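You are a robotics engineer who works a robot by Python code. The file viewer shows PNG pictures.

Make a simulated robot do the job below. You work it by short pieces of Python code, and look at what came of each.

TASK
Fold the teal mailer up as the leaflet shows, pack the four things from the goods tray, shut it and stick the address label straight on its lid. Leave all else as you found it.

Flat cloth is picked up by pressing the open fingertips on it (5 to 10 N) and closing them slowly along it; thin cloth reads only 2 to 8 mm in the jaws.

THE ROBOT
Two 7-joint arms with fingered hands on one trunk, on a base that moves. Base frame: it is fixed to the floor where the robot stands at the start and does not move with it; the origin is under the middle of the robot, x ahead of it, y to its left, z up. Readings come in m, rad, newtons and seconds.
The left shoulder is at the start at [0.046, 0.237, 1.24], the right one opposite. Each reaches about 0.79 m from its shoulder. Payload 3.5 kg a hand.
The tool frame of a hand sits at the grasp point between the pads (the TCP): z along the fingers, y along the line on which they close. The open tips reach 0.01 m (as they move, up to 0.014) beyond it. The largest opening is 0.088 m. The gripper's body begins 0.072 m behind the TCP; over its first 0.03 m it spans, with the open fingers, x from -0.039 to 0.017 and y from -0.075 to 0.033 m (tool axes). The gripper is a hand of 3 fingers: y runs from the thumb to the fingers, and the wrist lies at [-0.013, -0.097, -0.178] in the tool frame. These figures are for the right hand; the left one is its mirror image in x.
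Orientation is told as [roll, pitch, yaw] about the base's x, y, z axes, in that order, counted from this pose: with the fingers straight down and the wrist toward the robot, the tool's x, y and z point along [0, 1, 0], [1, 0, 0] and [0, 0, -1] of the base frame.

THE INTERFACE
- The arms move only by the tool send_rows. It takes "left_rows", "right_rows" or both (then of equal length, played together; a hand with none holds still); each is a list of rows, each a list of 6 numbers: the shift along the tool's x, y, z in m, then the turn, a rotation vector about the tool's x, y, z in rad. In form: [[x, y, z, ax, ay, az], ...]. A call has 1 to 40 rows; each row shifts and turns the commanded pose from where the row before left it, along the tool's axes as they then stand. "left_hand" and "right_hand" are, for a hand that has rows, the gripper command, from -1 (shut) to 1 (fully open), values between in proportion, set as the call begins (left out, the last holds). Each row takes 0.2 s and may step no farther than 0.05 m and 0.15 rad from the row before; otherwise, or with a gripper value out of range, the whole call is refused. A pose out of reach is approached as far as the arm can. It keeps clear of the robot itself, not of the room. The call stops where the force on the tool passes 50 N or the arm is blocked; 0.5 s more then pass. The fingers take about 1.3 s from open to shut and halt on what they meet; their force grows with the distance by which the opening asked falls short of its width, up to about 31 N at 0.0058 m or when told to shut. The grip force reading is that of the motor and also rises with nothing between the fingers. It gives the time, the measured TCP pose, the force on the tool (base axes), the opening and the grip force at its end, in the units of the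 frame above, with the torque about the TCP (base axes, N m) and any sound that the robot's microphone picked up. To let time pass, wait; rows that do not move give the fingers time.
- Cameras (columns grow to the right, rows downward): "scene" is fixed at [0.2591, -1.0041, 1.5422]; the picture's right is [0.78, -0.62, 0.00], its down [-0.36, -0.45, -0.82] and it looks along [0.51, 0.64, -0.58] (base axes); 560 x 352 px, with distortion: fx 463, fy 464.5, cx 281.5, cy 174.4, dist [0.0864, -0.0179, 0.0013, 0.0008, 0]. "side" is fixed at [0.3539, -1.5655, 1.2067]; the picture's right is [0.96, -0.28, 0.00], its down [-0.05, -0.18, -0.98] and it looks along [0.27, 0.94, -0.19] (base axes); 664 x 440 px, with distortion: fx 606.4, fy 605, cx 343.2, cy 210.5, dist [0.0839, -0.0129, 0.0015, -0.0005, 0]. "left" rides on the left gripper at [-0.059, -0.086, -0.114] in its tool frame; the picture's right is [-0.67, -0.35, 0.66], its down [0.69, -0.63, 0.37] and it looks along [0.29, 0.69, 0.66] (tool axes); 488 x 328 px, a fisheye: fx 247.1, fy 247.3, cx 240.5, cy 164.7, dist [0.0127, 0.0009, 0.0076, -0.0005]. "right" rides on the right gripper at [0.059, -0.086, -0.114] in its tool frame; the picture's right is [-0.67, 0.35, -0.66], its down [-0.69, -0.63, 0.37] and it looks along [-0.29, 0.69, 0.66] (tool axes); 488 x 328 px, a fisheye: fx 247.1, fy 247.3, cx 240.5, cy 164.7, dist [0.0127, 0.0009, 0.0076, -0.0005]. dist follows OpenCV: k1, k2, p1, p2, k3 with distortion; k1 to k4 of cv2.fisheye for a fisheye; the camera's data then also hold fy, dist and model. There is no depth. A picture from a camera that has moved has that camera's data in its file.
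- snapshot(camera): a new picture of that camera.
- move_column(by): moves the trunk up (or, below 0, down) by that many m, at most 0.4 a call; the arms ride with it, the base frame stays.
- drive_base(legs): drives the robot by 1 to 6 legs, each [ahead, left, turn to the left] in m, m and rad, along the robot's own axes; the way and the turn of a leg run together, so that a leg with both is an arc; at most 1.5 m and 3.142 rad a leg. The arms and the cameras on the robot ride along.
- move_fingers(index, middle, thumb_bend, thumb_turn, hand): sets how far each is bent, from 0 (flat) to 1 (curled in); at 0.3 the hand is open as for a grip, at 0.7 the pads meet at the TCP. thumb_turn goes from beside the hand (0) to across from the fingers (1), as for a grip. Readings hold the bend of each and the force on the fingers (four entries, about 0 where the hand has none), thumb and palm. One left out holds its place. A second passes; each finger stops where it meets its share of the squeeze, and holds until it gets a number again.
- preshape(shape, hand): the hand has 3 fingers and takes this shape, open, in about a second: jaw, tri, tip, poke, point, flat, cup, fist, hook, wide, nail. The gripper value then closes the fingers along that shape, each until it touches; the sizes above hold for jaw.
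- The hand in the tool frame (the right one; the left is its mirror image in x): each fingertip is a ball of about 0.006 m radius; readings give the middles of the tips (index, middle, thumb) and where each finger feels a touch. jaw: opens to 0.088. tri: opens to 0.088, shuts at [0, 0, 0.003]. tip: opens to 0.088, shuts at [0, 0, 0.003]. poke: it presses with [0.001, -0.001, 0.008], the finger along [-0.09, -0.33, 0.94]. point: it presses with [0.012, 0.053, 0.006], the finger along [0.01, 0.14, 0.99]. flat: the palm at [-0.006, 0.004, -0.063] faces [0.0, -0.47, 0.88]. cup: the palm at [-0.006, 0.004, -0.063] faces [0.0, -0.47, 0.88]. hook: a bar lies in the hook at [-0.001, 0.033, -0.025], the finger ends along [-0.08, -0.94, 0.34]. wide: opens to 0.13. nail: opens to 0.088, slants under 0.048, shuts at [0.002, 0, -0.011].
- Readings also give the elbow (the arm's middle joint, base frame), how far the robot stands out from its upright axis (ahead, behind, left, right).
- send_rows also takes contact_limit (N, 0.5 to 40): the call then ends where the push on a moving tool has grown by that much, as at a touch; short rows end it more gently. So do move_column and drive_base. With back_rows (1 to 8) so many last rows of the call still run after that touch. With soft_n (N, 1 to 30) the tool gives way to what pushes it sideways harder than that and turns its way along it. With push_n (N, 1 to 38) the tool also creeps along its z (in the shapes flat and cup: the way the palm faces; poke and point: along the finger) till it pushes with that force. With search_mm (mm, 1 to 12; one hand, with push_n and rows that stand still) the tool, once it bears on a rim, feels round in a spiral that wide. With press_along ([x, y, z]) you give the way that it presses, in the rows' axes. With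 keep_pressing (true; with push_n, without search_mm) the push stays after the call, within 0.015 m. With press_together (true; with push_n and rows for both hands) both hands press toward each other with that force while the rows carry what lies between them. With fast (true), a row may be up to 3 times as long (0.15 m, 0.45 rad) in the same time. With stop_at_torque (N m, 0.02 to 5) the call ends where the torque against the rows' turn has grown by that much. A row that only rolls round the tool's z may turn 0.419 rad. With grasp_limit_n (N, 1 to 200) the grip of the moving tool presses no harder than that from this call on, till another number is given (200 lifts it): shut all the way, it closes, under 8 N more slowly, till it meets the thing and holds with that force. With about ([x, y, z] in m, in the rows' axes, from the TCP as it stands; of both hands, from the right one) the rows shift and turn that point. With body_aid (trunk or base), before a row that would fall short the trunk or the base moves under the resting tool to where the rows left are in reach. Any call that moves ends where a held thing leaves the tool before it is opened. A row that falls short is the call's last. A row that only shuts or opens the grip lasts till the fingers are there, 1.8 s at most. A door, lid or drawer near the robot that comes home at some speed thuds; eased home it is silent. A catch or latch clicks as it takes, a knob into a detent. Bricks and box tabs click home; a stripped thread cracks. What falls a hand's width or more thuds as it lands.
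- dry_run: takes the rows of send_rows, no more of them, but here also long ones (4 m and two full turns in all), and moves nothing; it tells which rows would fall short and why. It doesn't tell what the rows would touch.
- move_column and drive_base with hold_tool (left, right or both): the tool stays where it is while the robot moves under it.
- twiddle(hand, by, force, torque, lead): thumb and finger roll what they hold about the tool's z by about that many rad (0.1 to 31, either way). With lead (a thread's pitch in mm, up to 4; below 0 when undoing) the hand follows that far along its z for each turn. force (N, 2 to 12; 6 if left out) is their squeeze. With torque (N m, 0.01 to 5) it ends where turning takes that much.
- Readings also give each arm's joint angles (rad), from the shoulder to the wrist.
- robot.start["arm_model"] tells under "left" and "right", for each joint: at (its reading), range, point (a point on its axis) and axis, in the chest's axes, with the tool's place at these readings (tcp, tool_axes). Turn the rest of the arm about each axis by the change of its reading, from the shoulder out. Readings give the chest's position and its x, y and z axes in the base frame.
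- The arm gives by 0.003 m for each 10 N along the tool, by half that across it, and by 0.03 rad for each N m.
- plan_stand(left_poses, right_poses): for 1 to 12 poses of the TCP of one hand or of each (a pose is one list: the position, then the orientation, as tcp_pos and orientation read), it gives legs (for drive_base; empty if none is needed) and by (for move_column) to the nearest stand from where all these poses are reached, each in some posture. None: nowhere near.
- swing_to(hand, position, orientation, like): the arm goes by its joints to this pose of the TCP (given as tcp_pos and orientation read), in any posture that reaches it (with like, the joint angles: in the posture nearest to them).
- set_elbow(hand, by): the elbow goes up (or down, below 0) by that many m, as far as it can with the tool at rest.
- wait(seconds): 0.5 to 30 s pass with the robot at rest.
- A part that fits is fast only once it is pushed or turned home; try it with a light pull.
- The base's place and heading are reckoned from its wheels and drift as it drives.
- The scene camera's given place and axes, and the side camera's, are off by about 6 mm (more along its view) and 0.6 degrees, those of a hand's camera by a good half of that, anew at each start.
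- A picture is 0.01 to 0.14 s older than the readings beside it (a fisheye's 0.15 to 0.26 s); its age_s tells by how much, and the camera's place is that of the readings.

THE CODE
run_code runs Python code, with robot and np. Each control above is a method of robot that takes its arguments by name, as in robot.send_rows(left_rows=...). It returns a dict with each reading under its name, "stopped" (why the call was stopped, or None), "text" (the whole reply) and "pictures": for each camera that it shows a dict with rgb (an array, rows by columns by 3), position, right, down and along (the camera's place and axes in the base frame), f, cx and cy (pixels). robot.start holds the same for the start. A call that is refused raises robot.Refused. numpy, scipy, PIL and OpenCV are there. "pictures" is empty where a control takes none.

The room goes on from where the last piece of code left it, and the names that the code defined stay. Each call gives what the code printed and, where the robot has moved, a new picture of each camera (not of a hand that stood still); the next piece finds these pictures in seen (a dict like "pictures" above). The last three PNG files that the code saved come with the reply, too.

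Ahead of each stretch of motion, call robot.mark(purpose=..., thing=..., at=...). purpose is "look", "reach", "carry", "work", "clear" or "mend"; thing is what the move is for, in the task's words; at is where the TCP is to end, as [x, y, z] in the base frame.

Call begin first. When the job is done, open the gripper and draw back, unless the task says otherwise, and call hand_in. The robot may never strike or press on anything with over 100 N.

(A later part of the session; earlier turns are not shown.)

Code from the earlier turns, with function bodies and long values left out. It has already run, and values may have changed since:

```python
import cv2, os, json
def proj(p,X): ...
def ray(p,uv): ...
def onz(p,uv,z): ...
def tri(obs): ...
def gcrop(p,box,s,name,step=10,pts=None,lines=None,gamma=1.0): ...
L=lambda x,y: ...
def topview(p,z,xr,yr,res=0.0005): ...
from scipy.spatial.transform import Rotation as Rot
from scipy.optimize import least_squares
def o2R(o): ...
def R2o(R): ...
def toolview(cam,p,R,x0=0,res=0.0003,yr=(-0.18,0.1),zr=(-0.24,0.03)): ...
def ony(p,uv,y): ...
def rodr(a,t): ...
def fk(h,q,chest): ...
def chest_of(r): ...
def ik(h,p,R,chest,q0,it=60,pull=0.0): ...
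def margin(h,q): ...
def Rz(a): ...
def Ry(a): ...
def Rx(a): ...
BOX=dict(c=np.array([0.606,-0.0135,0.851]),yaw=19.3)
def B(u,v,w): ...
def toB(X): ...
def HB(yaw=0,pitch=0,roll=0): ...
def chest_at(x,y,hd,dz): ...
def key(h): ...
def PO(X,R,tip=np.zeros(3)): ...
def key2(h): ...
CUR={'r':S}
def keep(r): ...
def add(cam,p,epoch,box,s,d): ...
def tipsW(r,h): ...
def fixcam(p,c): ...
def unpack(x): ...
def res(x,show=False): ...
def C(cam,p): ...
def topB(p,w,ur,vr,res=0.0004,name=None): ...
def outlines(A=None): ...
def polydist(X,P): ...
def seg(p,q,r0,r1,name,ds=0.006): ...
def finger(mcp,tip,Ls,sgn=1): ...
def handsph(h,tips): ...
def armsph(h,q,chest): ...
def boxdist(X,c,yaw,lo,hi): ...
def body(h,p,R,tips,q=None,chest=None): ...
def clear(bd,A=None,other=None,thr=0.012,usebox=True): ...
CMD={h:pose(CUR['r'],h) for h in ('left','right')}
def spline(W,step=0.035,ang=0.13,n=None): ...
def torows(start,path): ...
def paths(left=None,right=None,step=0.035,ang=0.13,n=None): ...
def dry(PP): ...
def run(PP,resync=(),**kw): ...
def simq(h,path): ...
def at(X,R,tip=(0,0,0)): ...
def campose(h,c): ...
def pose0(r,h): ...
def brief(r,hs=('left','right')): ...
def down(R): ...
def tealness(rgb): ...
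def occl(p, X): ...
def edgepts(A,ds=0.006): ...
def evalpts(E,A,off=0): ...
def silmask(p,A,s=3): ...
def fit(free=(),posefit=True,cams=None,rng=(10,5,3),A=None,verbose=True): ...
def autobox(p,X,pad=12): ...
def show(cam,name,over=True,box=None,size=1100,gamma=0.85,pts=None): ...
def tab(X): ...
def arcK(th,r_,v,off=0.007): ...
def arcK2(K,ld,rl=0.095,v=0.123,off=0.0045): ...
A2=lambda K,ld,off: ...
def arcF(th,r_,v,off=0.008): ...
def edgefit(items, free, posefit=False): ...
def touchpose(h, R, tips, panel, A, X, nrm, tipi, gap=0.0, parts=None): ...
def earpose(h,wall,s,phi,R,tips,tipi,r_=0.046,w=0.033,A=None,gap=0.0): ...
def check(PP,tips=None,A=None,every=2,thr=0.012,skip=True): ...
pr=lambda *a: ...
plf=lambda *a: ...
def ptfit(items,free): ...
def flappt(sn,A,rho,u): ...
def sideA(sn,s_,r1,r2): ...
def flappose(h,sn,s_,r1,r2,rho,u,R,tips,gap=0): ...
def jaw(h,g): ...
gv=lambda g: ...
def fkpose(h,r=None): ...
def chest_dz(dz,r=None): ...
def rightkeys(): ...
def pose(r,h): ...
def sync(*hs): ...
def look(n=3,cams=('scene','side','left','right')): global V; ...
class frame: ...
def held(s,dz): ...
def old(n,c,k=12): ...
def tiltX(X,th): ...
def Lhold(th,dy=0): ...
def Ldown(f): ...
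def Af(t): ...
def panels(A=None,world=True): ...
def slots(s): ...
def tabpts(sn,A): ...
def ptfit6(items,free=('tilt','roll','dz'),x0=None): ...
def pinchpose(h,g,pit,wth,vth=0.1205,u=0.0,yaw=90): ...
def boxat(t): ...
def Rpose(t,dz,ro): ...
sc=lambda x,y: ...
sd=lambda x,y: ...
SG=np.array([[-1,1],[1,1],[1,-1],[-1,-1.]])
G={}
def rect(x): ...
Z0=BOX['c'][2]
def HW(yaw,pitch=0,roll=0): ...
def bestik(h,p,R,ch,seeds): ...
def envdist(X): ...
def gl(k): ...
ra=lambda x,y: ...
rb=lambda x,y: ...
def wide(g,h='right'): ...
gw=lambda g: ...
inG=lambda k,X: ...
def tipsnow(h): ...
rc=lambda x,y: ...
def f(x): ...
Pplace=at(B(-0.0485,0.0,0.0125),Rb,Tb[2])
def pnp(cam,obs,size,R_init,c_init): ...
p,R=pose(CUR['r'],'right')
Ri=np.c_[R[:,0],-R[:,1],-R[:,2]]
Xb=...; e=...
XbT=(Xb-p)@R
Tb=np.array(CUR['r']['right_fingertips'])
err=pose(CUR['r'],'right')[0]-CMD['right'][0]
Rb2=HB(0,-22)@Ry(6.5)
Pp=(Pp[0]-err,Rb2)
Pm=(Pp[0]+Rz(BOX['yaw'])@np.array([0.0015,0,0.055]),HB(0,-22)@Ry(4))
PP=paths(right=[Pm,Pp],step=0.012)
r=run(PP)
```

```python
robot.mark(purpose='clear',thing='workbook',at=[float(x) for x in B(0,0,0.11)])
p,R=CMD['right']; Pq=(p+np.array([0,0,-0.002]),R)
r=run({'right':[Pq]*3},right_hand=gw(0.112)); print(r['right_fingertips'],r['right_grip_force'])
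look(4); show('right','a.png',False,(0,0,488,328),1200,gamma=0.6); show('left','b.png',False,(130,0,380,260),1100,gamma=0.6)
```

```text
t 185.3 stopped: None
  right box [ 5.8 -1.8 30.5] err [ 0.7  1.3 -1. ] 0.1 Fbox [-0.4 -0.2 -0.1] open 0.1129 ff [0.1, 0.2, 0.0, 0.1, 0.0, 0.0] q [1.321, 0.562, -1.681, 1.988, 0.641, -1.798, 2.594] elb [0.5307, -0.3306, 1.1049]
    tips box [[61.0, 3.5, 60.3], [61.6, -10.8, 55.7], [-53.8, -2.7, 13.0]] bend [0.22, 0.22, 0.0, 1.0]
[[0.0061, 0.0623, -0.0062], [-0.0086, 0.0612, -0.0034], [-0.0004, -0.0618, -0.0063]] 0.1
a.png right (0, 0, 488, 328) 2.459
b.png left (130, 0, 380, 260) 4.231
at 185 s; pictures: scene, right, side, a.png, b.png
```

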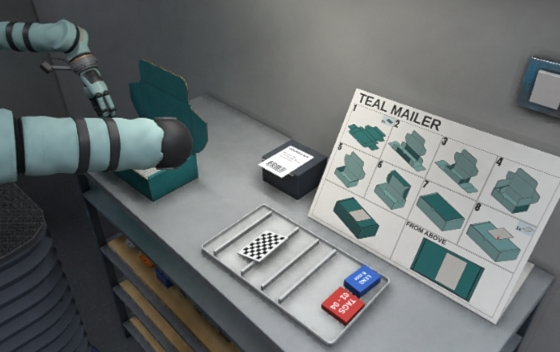

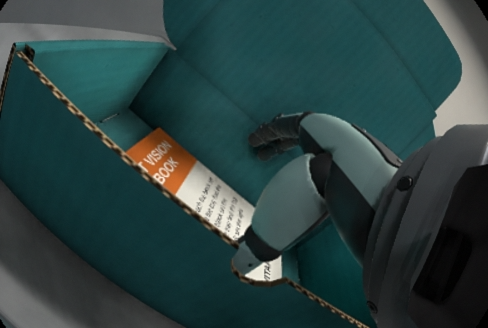

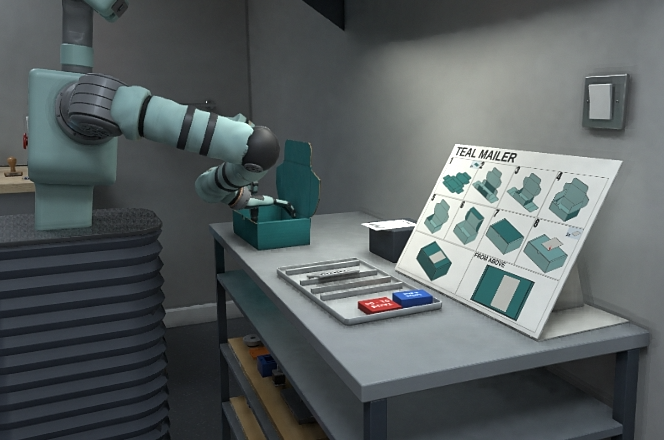

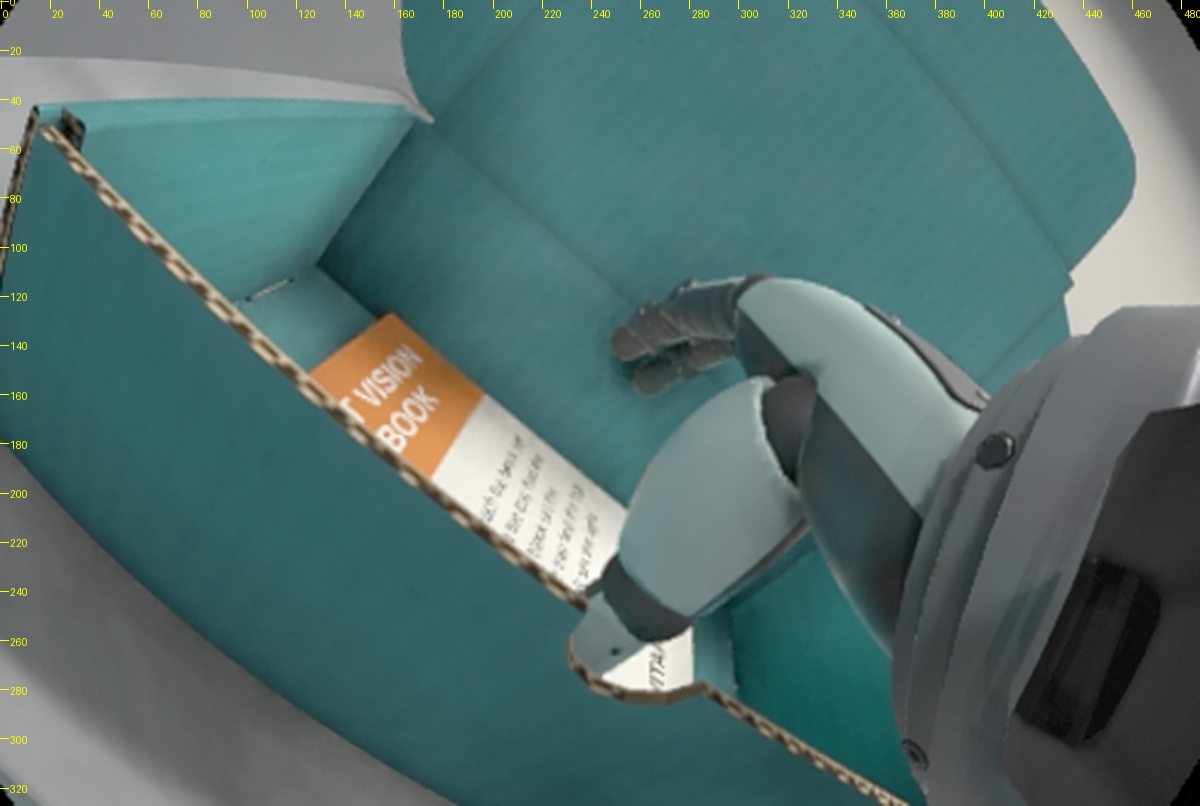

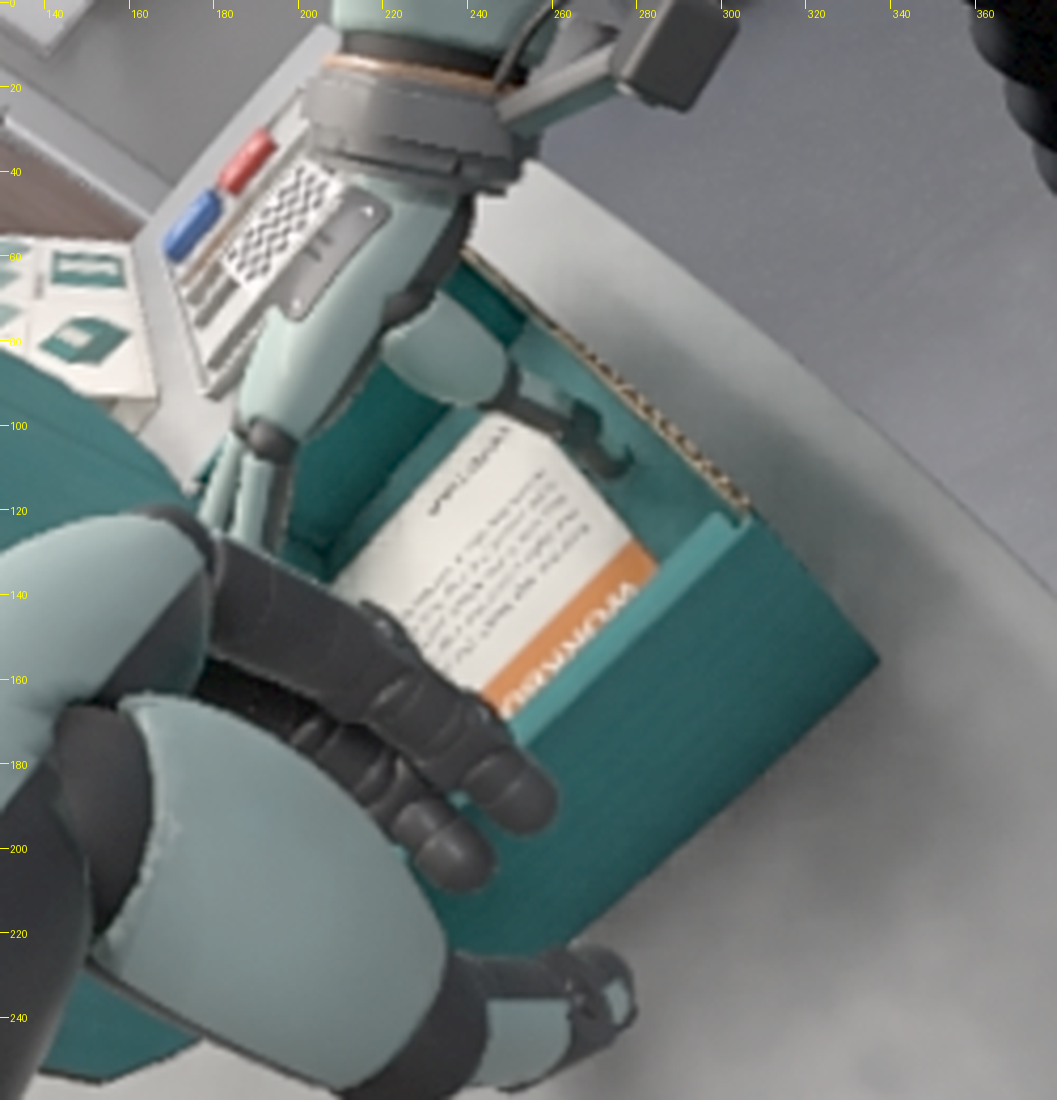

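```python
gc=G['card']; Rc=HW(gc[3],0,-8); Tc=wide(0.102)
cgrip=gc[:3]+Rz(gc[3])@np.array([0,0.0005,-0.0035])          # where the thumb/finger line is to be when shut
Pc=at(cgrip,Rc,[0,0,0.0015]); Pc_up=(Pc[0]+np.array([0,0,0.022]),Rc)
p,R=CMD['right']; ub=Rz(BOX['yaw'])
W=[(p+ub@np.array([0,0,0.04]),R),(p+ub@np.array([-0.003,-0.008,0.085]),HB(0,-18)),(B(-0.012,-0.15,0.125),HB(0,-8,-3)),(Pc[0]+np.array([-0.012,0.06,0.075]),HW(gc[3],0,-7)),Pc_up]
PP=paths(right=W,step=0.035,ang=0.11); print(len(PP['right'])); check(PP,tips={'right':Tc},every=1,thr=0.012); dry(PP)
print('grip',clear(body('right',*Pc,wide(0.091)),usebox=False))
robot.mark(purpose='reach',thing='checkerboard card in the goods tray',at=[float(x) for x in Pc[0]])
r=run(PP,right_hand=gw(0.102)); print(r['right_fingertips'],inG('card',tipsW(r,'right')).tolist())
look(5); gcrop(V['right'],(60,40,400,328),3.4,'a.png',20,lines=[gl(k) for k in ('card','tray')],pts=tipsW(r,'right'),gamma=1.3); gcrop(V['scene'],(215,195,320,285),9,'b.png',10,pts=tipsW(r,'right'),lines=[gl('card')]); gcrop(V['side'],(285,235,385,300),10,'c.png',10,pts=tipsW(r,'right'))
```

```text
15
0 right m0.46 e0.000 thumb2~F:8 middle3~lid:9 index3~lid:10 middle2~lid:10
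1 right m0.41 e0.000 middle3~lid:12
2 right m0.39 e0.000 
3 right m0.33 e0.000 
4 right m0.26 e0.000 
5 right m0.21 e0.000 
6 right m0.18 e0.000 
7 right m0.17 e0.000 
8 right m0.19 e0.000 
9 right m0.22 e0.000 
10 right m0.27 e0.000 
11 right m0.33 e0.000 
12 right m0.40 e0.000 
13 right m0.47 e0.000 
14 right m0.56 e0.000 
every row is in reach
right fingertips at the last pose, as now bent (base frame): [[0.725, -0.411, 0.881], [0.727, -0.426, 0.881], [0.605, -0.44, 0.882]]
grip index3~card:0 middle3~card:0 thumb2~card:0 index3~tray:4 middle3~tray:5 thumb2~tray:5 index3~table:7 middle2~card:8 middle3~table:8 thumb2~table:8 index2~card:9
t 188.8 stopped: None
  right box [  -7.2 -420.3   35.2] err [ 0.9 -1.8 -1.4] 0.6 Fbox [ 0.5 -0.3  0.4] open 0.1022 ff [0.1, 0.0, 0.0, 0.0, 0.0, 0.0] q [1.094, 1.623, -1.552, 1.953, 0.845, -0.682, 1.299] elb [0.3736, -0.5726, 1.2247]
    tips box [[48.4, -413.5, 36.7], [50.2, -426.8, 36.7], [-63.8, -421.6, 38.5]] bend [0.26, 0.25, 0.03, 0.99]
[[0.0049, 0.0558, -0.0022], [-0.0083, 0.0572, -0.0005], [-0.0001, -0.0566, -0.0032]] [[56.6, -0.9, 20.4], [58.1, -13.7, 17.1], [-55.8, -6.7, 20.8]]
at 189 s; pictures: scene, right, side, a.png, b.png, c.png
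```

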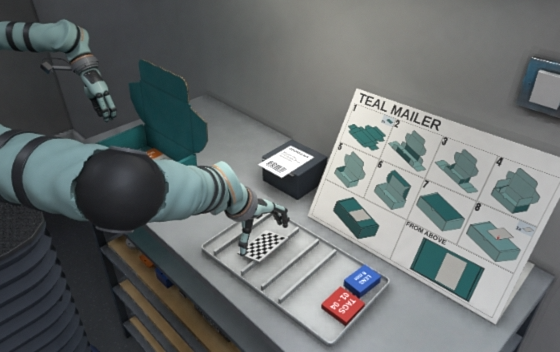

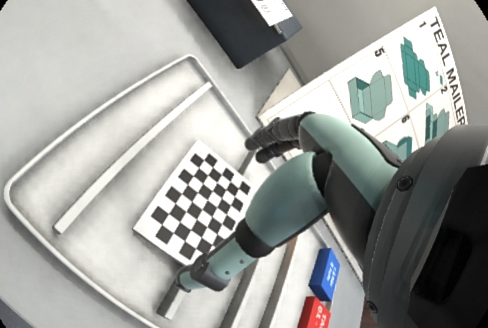

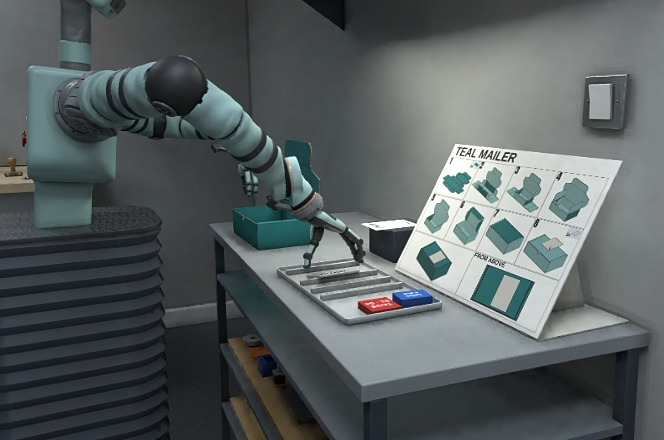

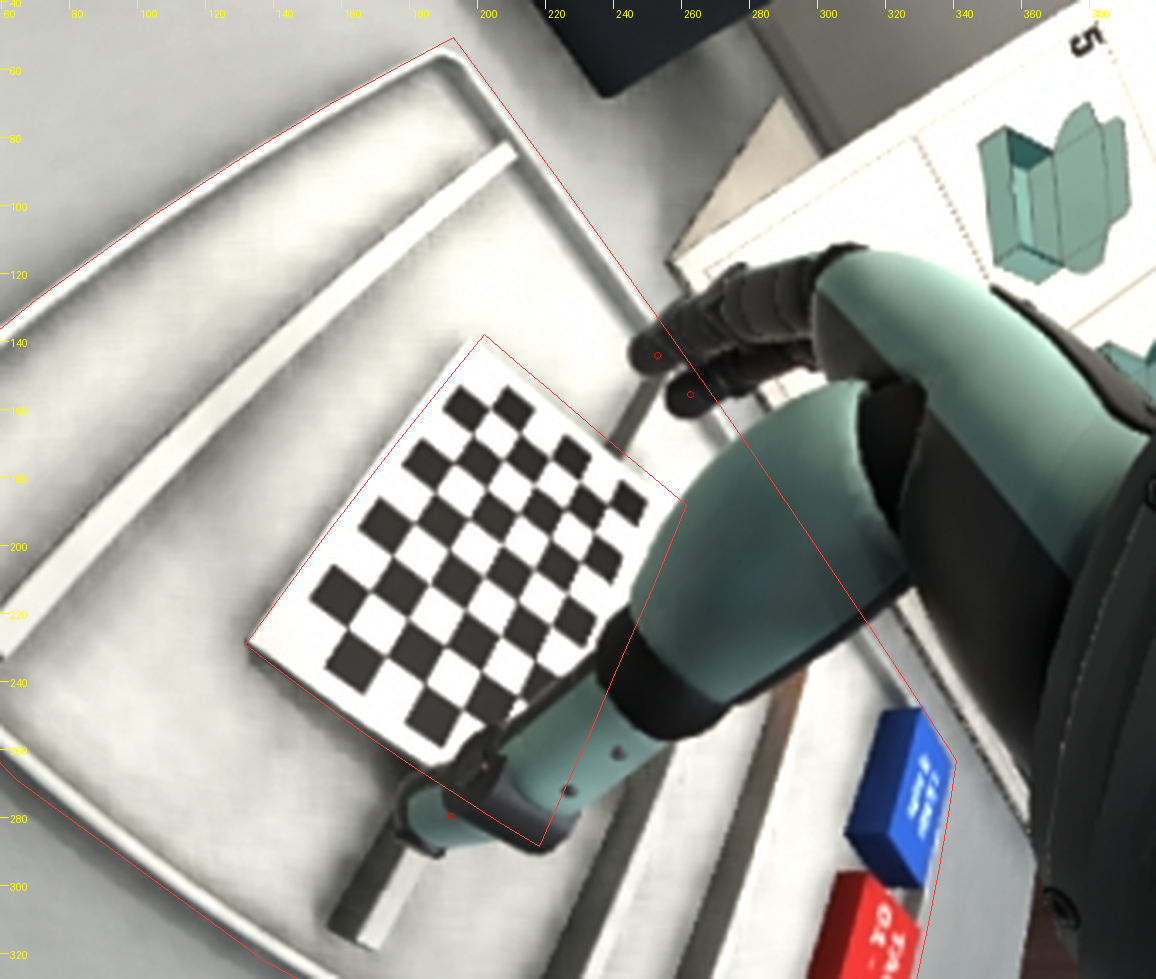

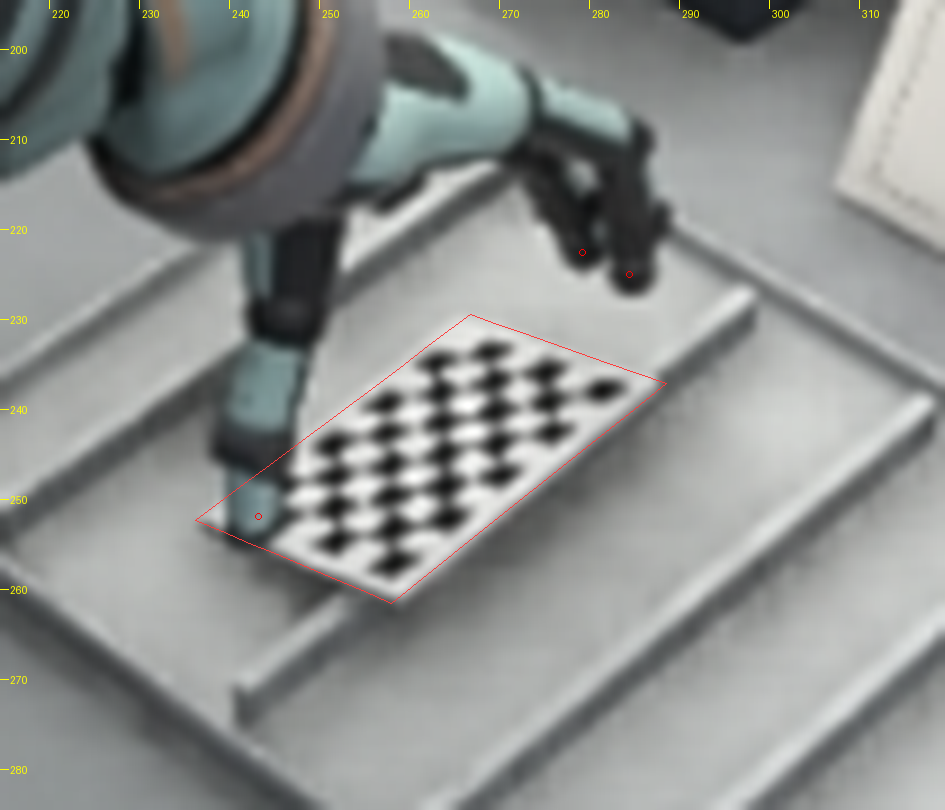

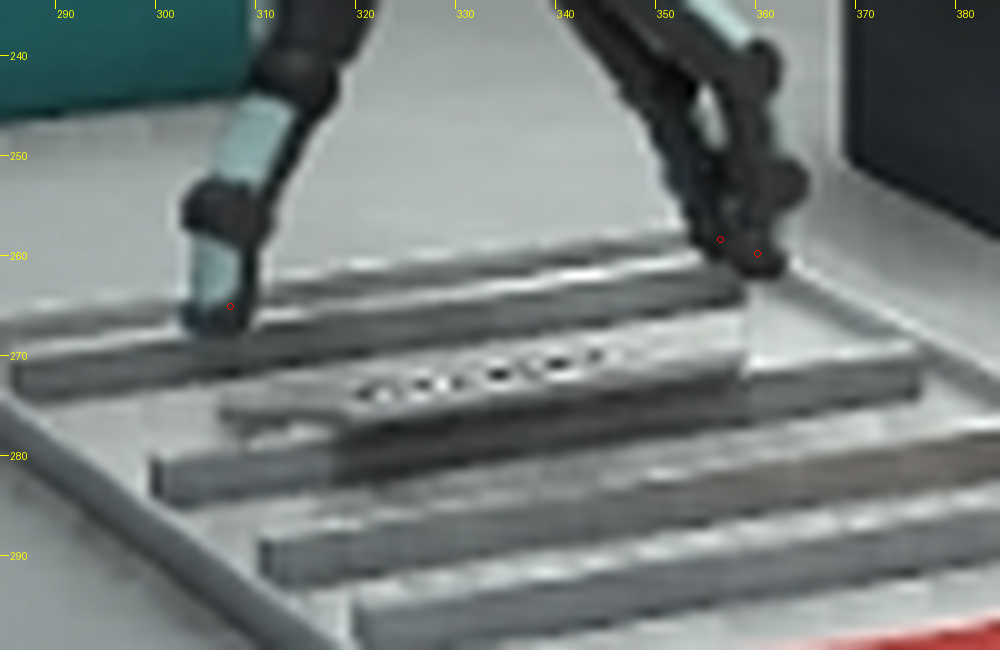

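```python
err=pose(CUR['r'],'right')[0]-CMD['right'][0]
Pg=(Pc[0]-err+Rz(gc[3])@np.array([0,0.001,0]),Rc)
r=run(paths(right=[Pg],n=3)); print(inG('card',tipsW(r,'right')).tolist())
if np.linalg.norm(r['right_force'])<4:
    r=run({'right':[CMD['right']]},right_hand=-1,grasp_limit_n=9); print(r['right_grip_force'],r['right_fingertips'])
    print('tips',inG('card',tipsW(r,'right')).tolist()); p,R=pose(r,'right'); print('touch',[None if t is None else inG('card',p+R@np.array(t)).tolist() for t in r['right_touch']])
look(3); gcrop(V['right'],(60,40,400,328),3.4,'a.png',20,lines=[gl(k) for k in ('card',)],pts=tipsW(r,'right'),gamma=1.3)
```

```text
t 190.4 stopped: None
  right box [  -8.  -416.1   13.4] err [ 0.9 -0.5 -2.7] 0.4 Fbox [ 0.8 -0.2  0. ] open 0.1022 ff [0.0, 0.0, 0.1, 0.0, 0.1, 0.0] q [1.038, 1.574, -1.538, 1.927, 0.756, -0.686, 1.37] elb [0.382, -0.5698, 1.2118]
    tips box [[47.6, -409.4, 14.8], [49.4, -422.6, 14.9], [-64.6, -417.3, 16.7]] bend [0.26, 0.25, 0.03, 0.99]
[[55.8, 8.8, 0.4], [57.3, -4.1, -2.9], [-56.5, 3.0, 0.8]]
t 191.5 stopped: None
  right box [  -9.6 -415.4   14.8] err [-0.7  0.3 -1.3] 0.4 Fbox [-0.2  0.3  1.1] open 0.0877 ff [4.7, 2.2, 0.0, 0.0, 7.2, 0.0] q [1.04, 1.576, -1.538, 1.929, 0.757, -0.686, 1.37] elb [0.382, -0.5698, 1.2118]
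    tips box [[39.8, -409.3, 11.8], [39.7, -423.8, 12.3], [-59.7, -416.5, 13.6]] bend [0.3, 0.31, 0.33, 0.97]
  > right_touch: [[0.0049, 0.0442, 0.0015], [-0.0091, 0.044, 0.0025], [0.0005, -0.0466, 0.0007]]
8.6 [[0.0051, 0.0496, 0.0024], [-0.0094, 0.0491, 0.0038], [0.0004, -0.0501, 0.0012]]
tips [[48.1, 9.8, -2.5], [47.6, -4.4, -5.7], [-51.6, 4.4, -2.0]]
touch [[42.7, 9.5, -1.7], [42.5, -4.3, -4.3], [-48.1, 4.5, -1.5]]
at 192 s; pictures: scene, right, side, a.png
```

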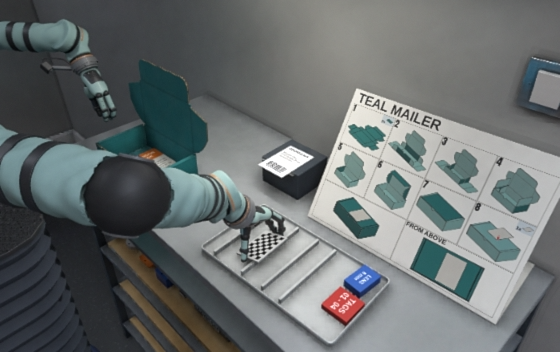

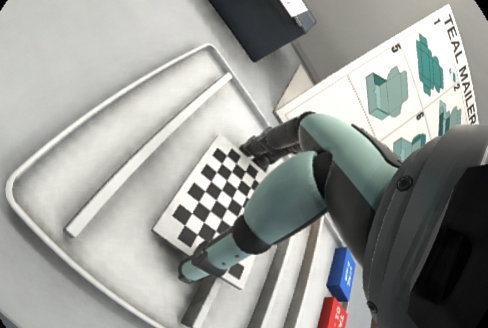

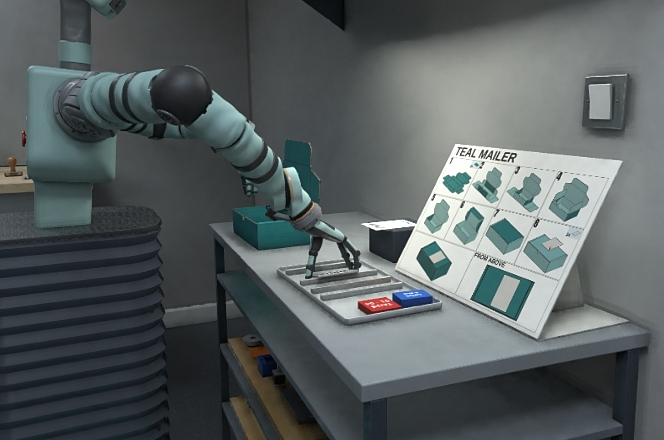

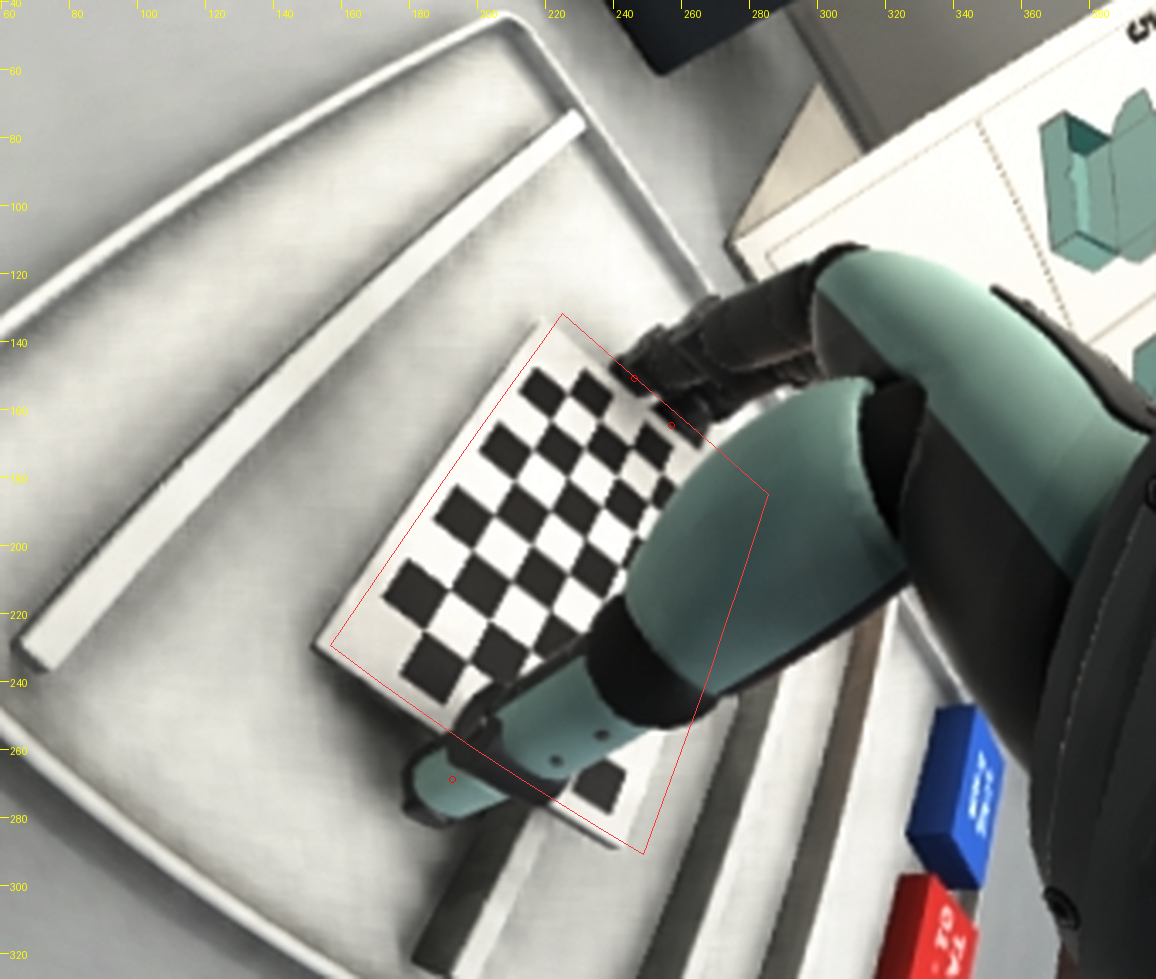

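```python
INTRAY=['red','blue']; Tc=np.array(r['right_fingertips']); p,R=CMD['right']
errB=Rz(BOX['yaw'])@np.array([0.0007,0.002,-0.0015])
Pp=(B(0.0015,0.036,0.0205)-errB,HB(0,0,3))
W=[(p+np.array([0,0.002,0.035]),R),(p+np.array([-0.02,0.08,0.085]),HW(10,0,-5)),(B(-0.008,-0.13,0.112),HB(0,0,0)),(B(-0.002,0.022,0.105),HB(0,0,3)),(Pp[0]+np.array([0,0,0.055]),Pp[1])]
PP=paths(right=W,step=0.036,ang=0.11); print(len(PP['right'])); check(PP,every=1,thr=0.012); dry(PP); print(clear(body('right',*Pp,wide(0.096)),None,None,0.012))
robot.mark(purpose='carry',thing='checkerboard card into the teal mailer',at=[float(x) for x in Pp[0]])
r=run(PP)
look(4); show('right','a.png',True,(0,0,488,328),1200,gamma=0.6)
```

```text
15
0 right m0.54 e0.000 
1 right m0.47 e0.000 
2 right m0.38 e0.000 
3 right m0.32 e0.000 
4 right m0.28 e0.000 
5 right m0.26 e0.000 
6 right m0.26 e0.000 
7 right m0.27 e0.000 
8 right m0.29 e0.000 
9 right m0.33 e0.000 
10 right m0.38 e0.000 
11 right m0.45 e0.000 
12 right m0.53 e0.000 
13 right m0.60 e0.000 
14 right m0.68 e0.000 middle2~lid:10 middle3~lid:10
every row is in reach
right fingertips at the last pose, as now bent (base frame): [[0.65, 0.032, 0.914], [0.652, 0.018, 0.913], [0.553, 0.011, 0.915]]
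middle2~K:2 middle3~K:2 thumb2~F:5 index2~K:7 index3~K:7 middle1~K:7 middle1~lid:9 middle2~lid:9
t 192.5 stopped: stopped in row 3 (right hand): the held thing left the tool; the commanded pose is now the measured one
  right box [  -7.7 -408.7   56.4] err [0. 0. 0.] 0.0 Fbox [-0.7 -0.9  0.1] open 0.0675 ff [0.0, 0.0, 0.0, 0.0, 0.1, 0.0] q [1.114, 1.646, -1.511, 2.012, 0.911, -0.759, 1.299] elb [0.3714, -0.573, 1.232]
    tips box [[31.2, -402.8, 53.3], [29.2, -417.3, 54.4], [-48.9, -409.9, 53.5]] bend [0.4, 0.42, 0.38, 0.98]
a.png right (0, 0, 488, 328) 2.459
at 195 s; pictures: scene, right, side, a.png
```

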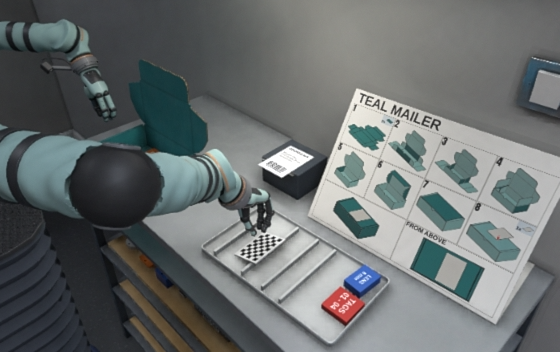

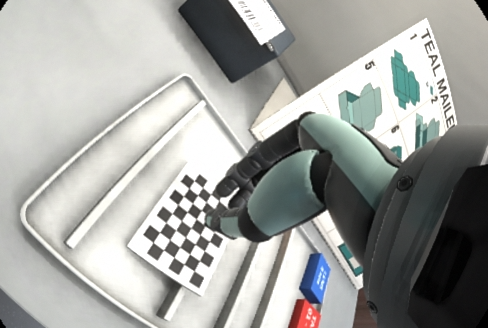

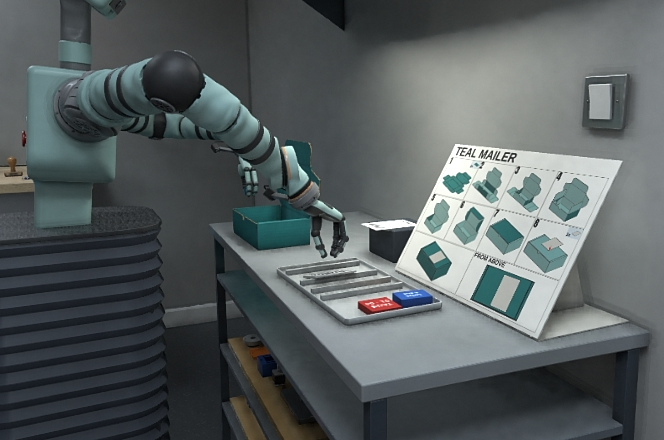

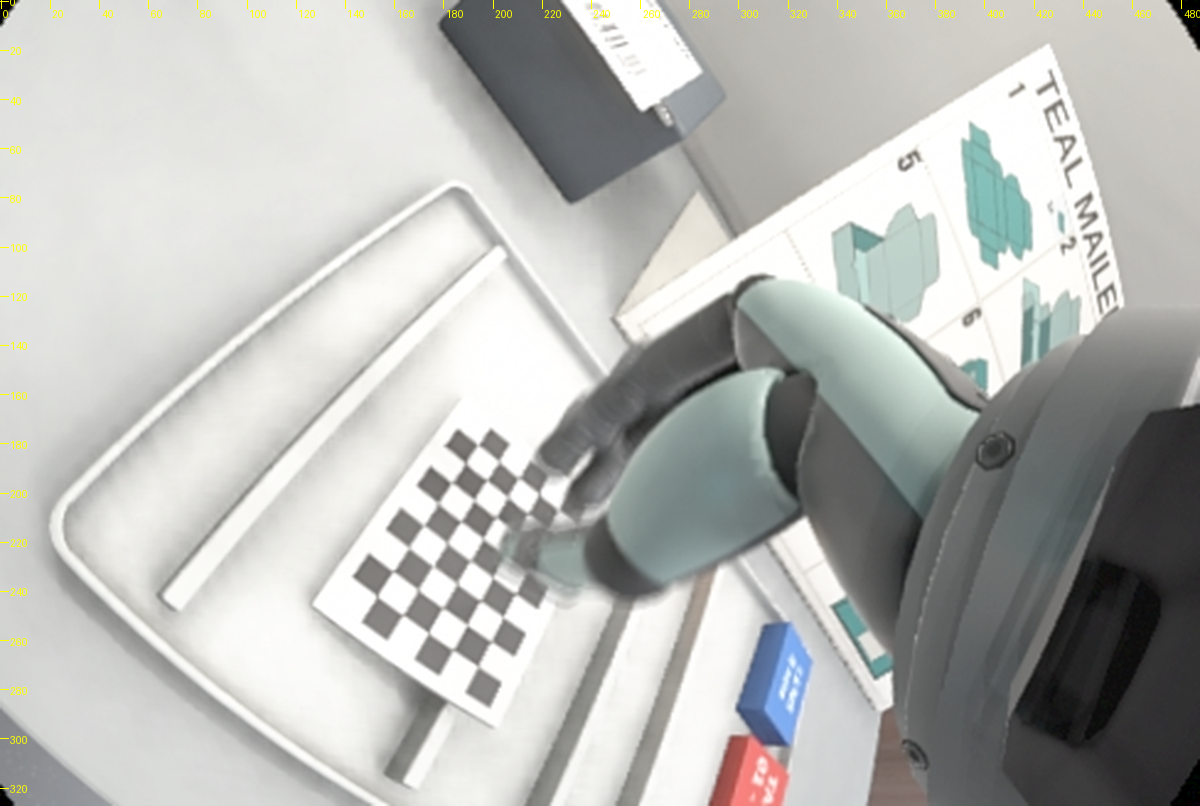

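```python
sync('right'); look(8,('right','scene','side'))
gcrop(V['right'],(110,145,270,328),6,'a.png',10,gamma=2.0); gcrop(V['scene'],(222,215,302,285),12,'b.png',10,lines=[gl('card')]); gcrop(V['side'],(295,255,375,292),14,'c.png',10)
print(tipsnow('right'))
```

```text
[[ 0.668 -0.414  0.891]
 [ 0.668 -0.428  0.893]
 [ 0.651 -0.422  0.892]]
at 195 s; pictures: scene, side, a.png, b.png, c.png
```

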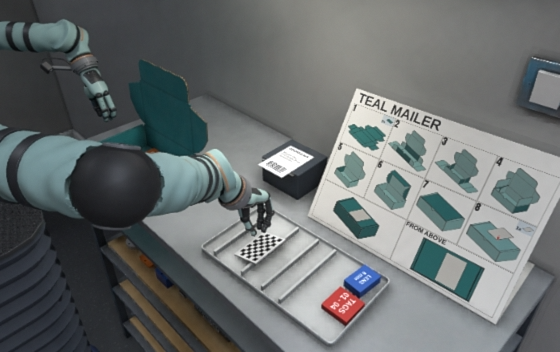

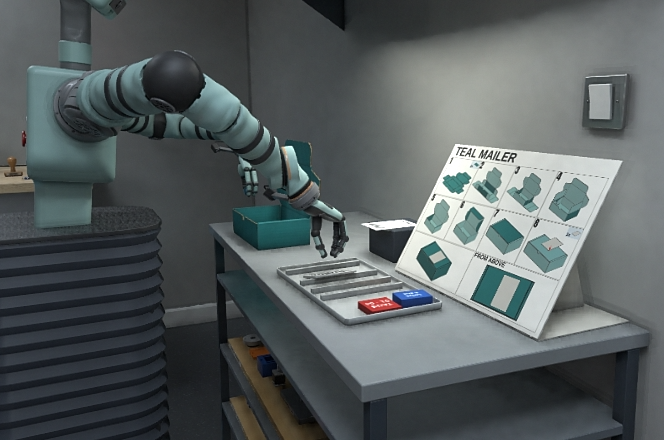

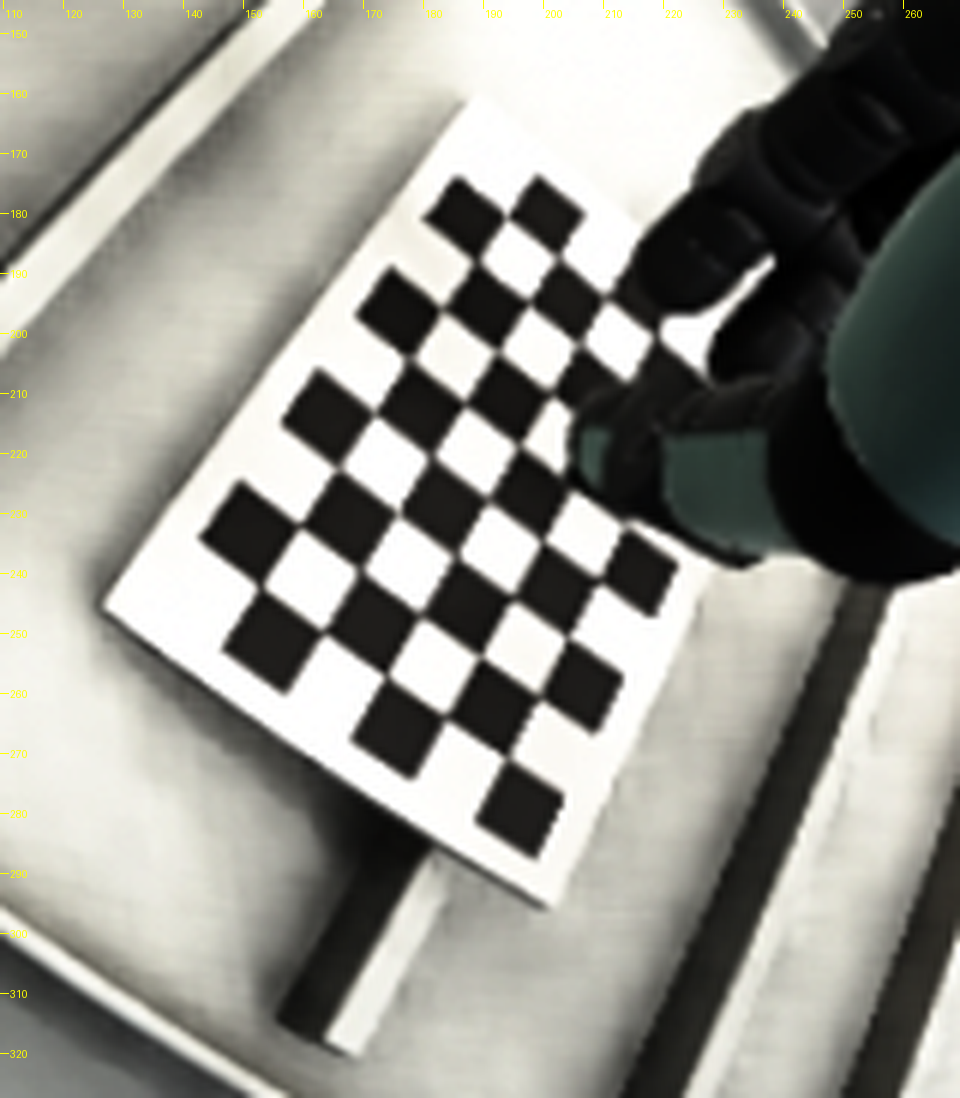

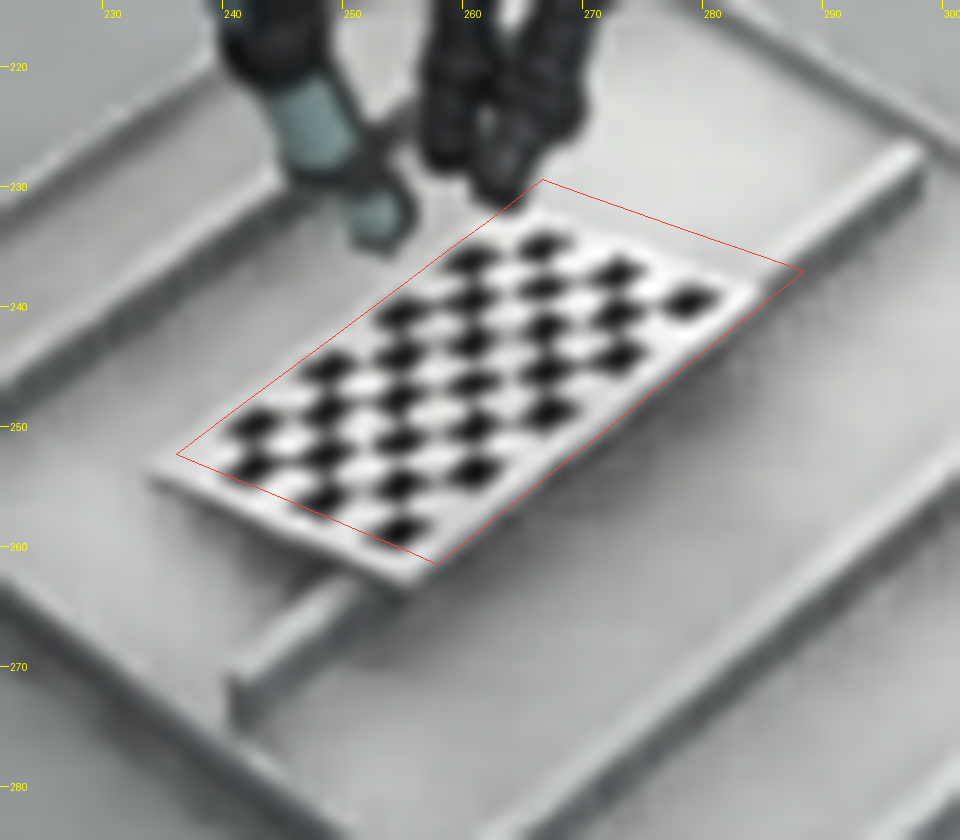

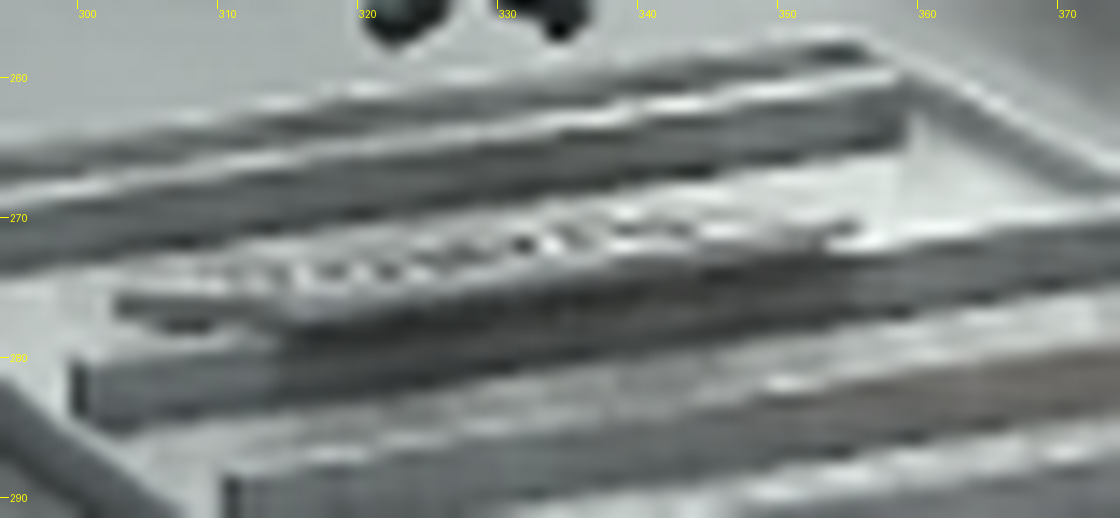

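```python
rr=lambda x,y:(110+x/6-.5,145+y/6-.5); ss=lambda x,y:(222+x/12-.5,215+y/12-.5)
CK={(0,0):(262,588),(0,1):(325,632),(0,2):(387,675),(0,3):(447,716),(0,4):(508,757),(1,0):(302,525),(1,1):(360,570),(1,2):(423,614),(1,3):(482,657),(1,4):(540,699),(2,4):(570,639),(3,4):(602,585),(2,0):(338,470),(3,0):(376,413),(4,0):(410,359),(5,0):(443,310),(6,0):(477,262),(7,0):(508,217),(7,1):(560,257),(7,2):(609,297),(7,3):(657,335),(3,2):(491,499),(5,2):(553,394),(2,2):(457,555),(4,2):(522,446)}
g=cv2.cvtColor(V['right']['rgb'],cv2.COLOR_RGB2GRAY); q=np.array([rr(*v) for v in CK.values()],np.float32).reshape(-1,1,2)
q2=cv2.cornerSubPix(g,q.copy(),(3,3),(-1,-1),(3,30,0.01)).reshape(-1,2); print(np.abs(q2-q.reshape(-1,2)).max().round(2))
ij=np.array(list(CK)); SQ={(-.5,4.5):(397,532),(7.5,4.5):(690,303),(-.5,0.5):(250,470),(0.5,-.5):(255,424),(7.5,0.5):(543,246),(6.5,-.5):(474,258),(3.5,4.5):(548,412),(1.5,4.5):(472,472)}
def cp(x,ij_): ij_=np.array(ij_,float); return (np.c_[(ij_[:,0]-3.5)*x[6],-(ij_[:,1]-2)*x[6],np.zeros(len(ij_))]@(Rz(x[3])@Ry(x[5])@Rx(x[4])).T)+x[:3]
f=lambda x:np.r_[(proj(V['right'],cp(x,ij))-q2).ravel(),(proj(V['scene'],cp(x,list(SQ)))-[ss(*v) for v in SQ.values()]).ravel()]
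s_=least_squares(f,np.r_[gc[:3],10,-14,0,0.009],x_scale=[.01,.01,.01,5,5,5,.001]); x=s_.x; print(x.round(4),'h',(x[2]-Z0).round(4),np.sqrt(np.mean(s_.fun**2)).round(2),s_.fun[-16:].round(1))
Rm=Rz(x[3])@Ry(x[5])@Rx(x[4])
def onplane(p,uv,c,n): d=ray(p,np.array(uv,float)); t=((c-p['position'])@n)/(d@n); return p['position']+d*t[:,None]
print('card corners',((onplane(V['right'],[rr(103,605),rr(474,93),rr(553,906)],x[:3],Rm[:,2])-x[:3])@Rm).round(4))
# rail front end: top-left, top-right, bottom-left
Xr,e=tri([(V['right'],rr(355,1057)),(V['scene'],ss(243,690)),(V['side'],(295+86/14-.5,255+364/14-.5))]); print('rail top right front',Xr.round(4),(Xr[2]-Z0).round(4),e)
TL=onz(V['right'],np.array([rr(325,1040),rr(430,853)]),Xr[2]); print('rail top-left edge in card-yaw frame',((TL-x[:3])@Rz(x[3])).round(4))
hs=np.arange(-0.005,0.012,0.0002); e=[np.linalg.norm(proj(V['right'],np.r_[TL[0,:2],Z0+h])[0]-rr(275,1017)) for h in hs]; print('floor h',hs[np.argmin(e)].round(4),min(e).round(2))
```

```text
0.67
[ 6.59100e-01 -4.29100e-01  8.57000e-01  1.04059e+01 -1.37359e+01
 -3.30200e-01  8.90000e-03] h 0.0163 0.19 [ 0.5 -0.4 -0.1 -0.2  0.7 -0.5  0.4 -0.3  0.1 -0.1  0.  -0.1  0.1 -0.1
  0.4 -0.3]
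card corners [[-0.0438  0.0311  0.    ]
 [ 0.0434  0.0314 -0.    ]
 [-0.0437 -0.0312  0.    ]]
rail top right front [ 0.5923 -0.463   0.855 ] 0.0143 [array([-1.1,  1.5]), array([ 0.3, -0.6]), array([0.2, 0.3])]
rail top-left edge in card-yaw frame [[-0.0705 -0.0169 -0.0021]
 [-0.0445 -0.0177 -0.0021]]
floor h 0.0026 0.54
at 195 s; pictures: none, as the robot has not moved
```

```python
G['card']=np.r_[x[:3],x[3],0.091,0.064,x[4]]; gc=G['card']
Rc=HW(gc[3]+2.0,-1,-6); Tcl=np.array([[0.0051,0.0496,0.0024],[-0.0094,0.0491,0.0038],[0.0004,-0.0501,0.0012]])
Pc=at(np.r_[gc[:2],Z0+0.0110]+Rz(gc[3])@np.array([0.0505,-0.0095,0]),Rc,Tcl[1])
inY=lambda X:((np.array(X)-np.r_[gc[:2],Z0])@Rz(gc[3])*1000).round(1).tolist()
print(inY(Pc[0]+Tcl@Rc.T))
Pu=(Pc[0]+np.array([0,0,0.021]),Rc)
robot.mark(purpose='mend',thing='checkerboard card that slipped',at=[float(v) for v in Pc[0]])
r=run(paths(right=[Pu],n=8),right_hand=gw(0.100)); print(r['right_fingertips'],inY(tipsW(r,'right')))
look(4,('right','scene','side')); gcrop(V['right'],(100,100,340,328),4.6,'a.png',20,lines=[gl('card')],pts=tipsW(r,'right'),gamma=1.5); gcrop(V['scene'],(215,195,320,285),9,'b.png',10,pts=tipsW(r,'right'),lines=[gl('card')])
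```

```text
[[50.5, 5.1, 10.9], [50.5, -9.5, 11.0], [-49.0, -3.0, 10.8]]
t 196.6 stopped: None
  right box [ -13.8 -416.6   32.6] err [-1.   1.3 -1.3] 0.2 Fbox [ 0.3 -0.1 -0.4] open 0.1 ff [0.1, 0.1, 0.0, 0.0, 0.0, 0.0] q [1.033, 1.641, -1.511, 1.963, 0.792, -0.611, 1.29] elb [0.3632, -0.5762, 1.2234]
    tips box [[41.0, -407.9, 33.7], [42.6, -421.8, 34.3], [-69.0, -419.2, 33.8]] bend [0.27, 0.26, 0.08, 0.98]
[[0.0055, 0.0552, -0.0006], [-0.0085, 0.056, 0.0002], [0.0004, -0.0552, -0.0022]] [[55.0, 7.4, 33.7], [56.3, -6.6, 34.3], [-55.1, -1.6, 33.8]]
at 197 s; pictures: scene, right, side, a.png, b.png
```

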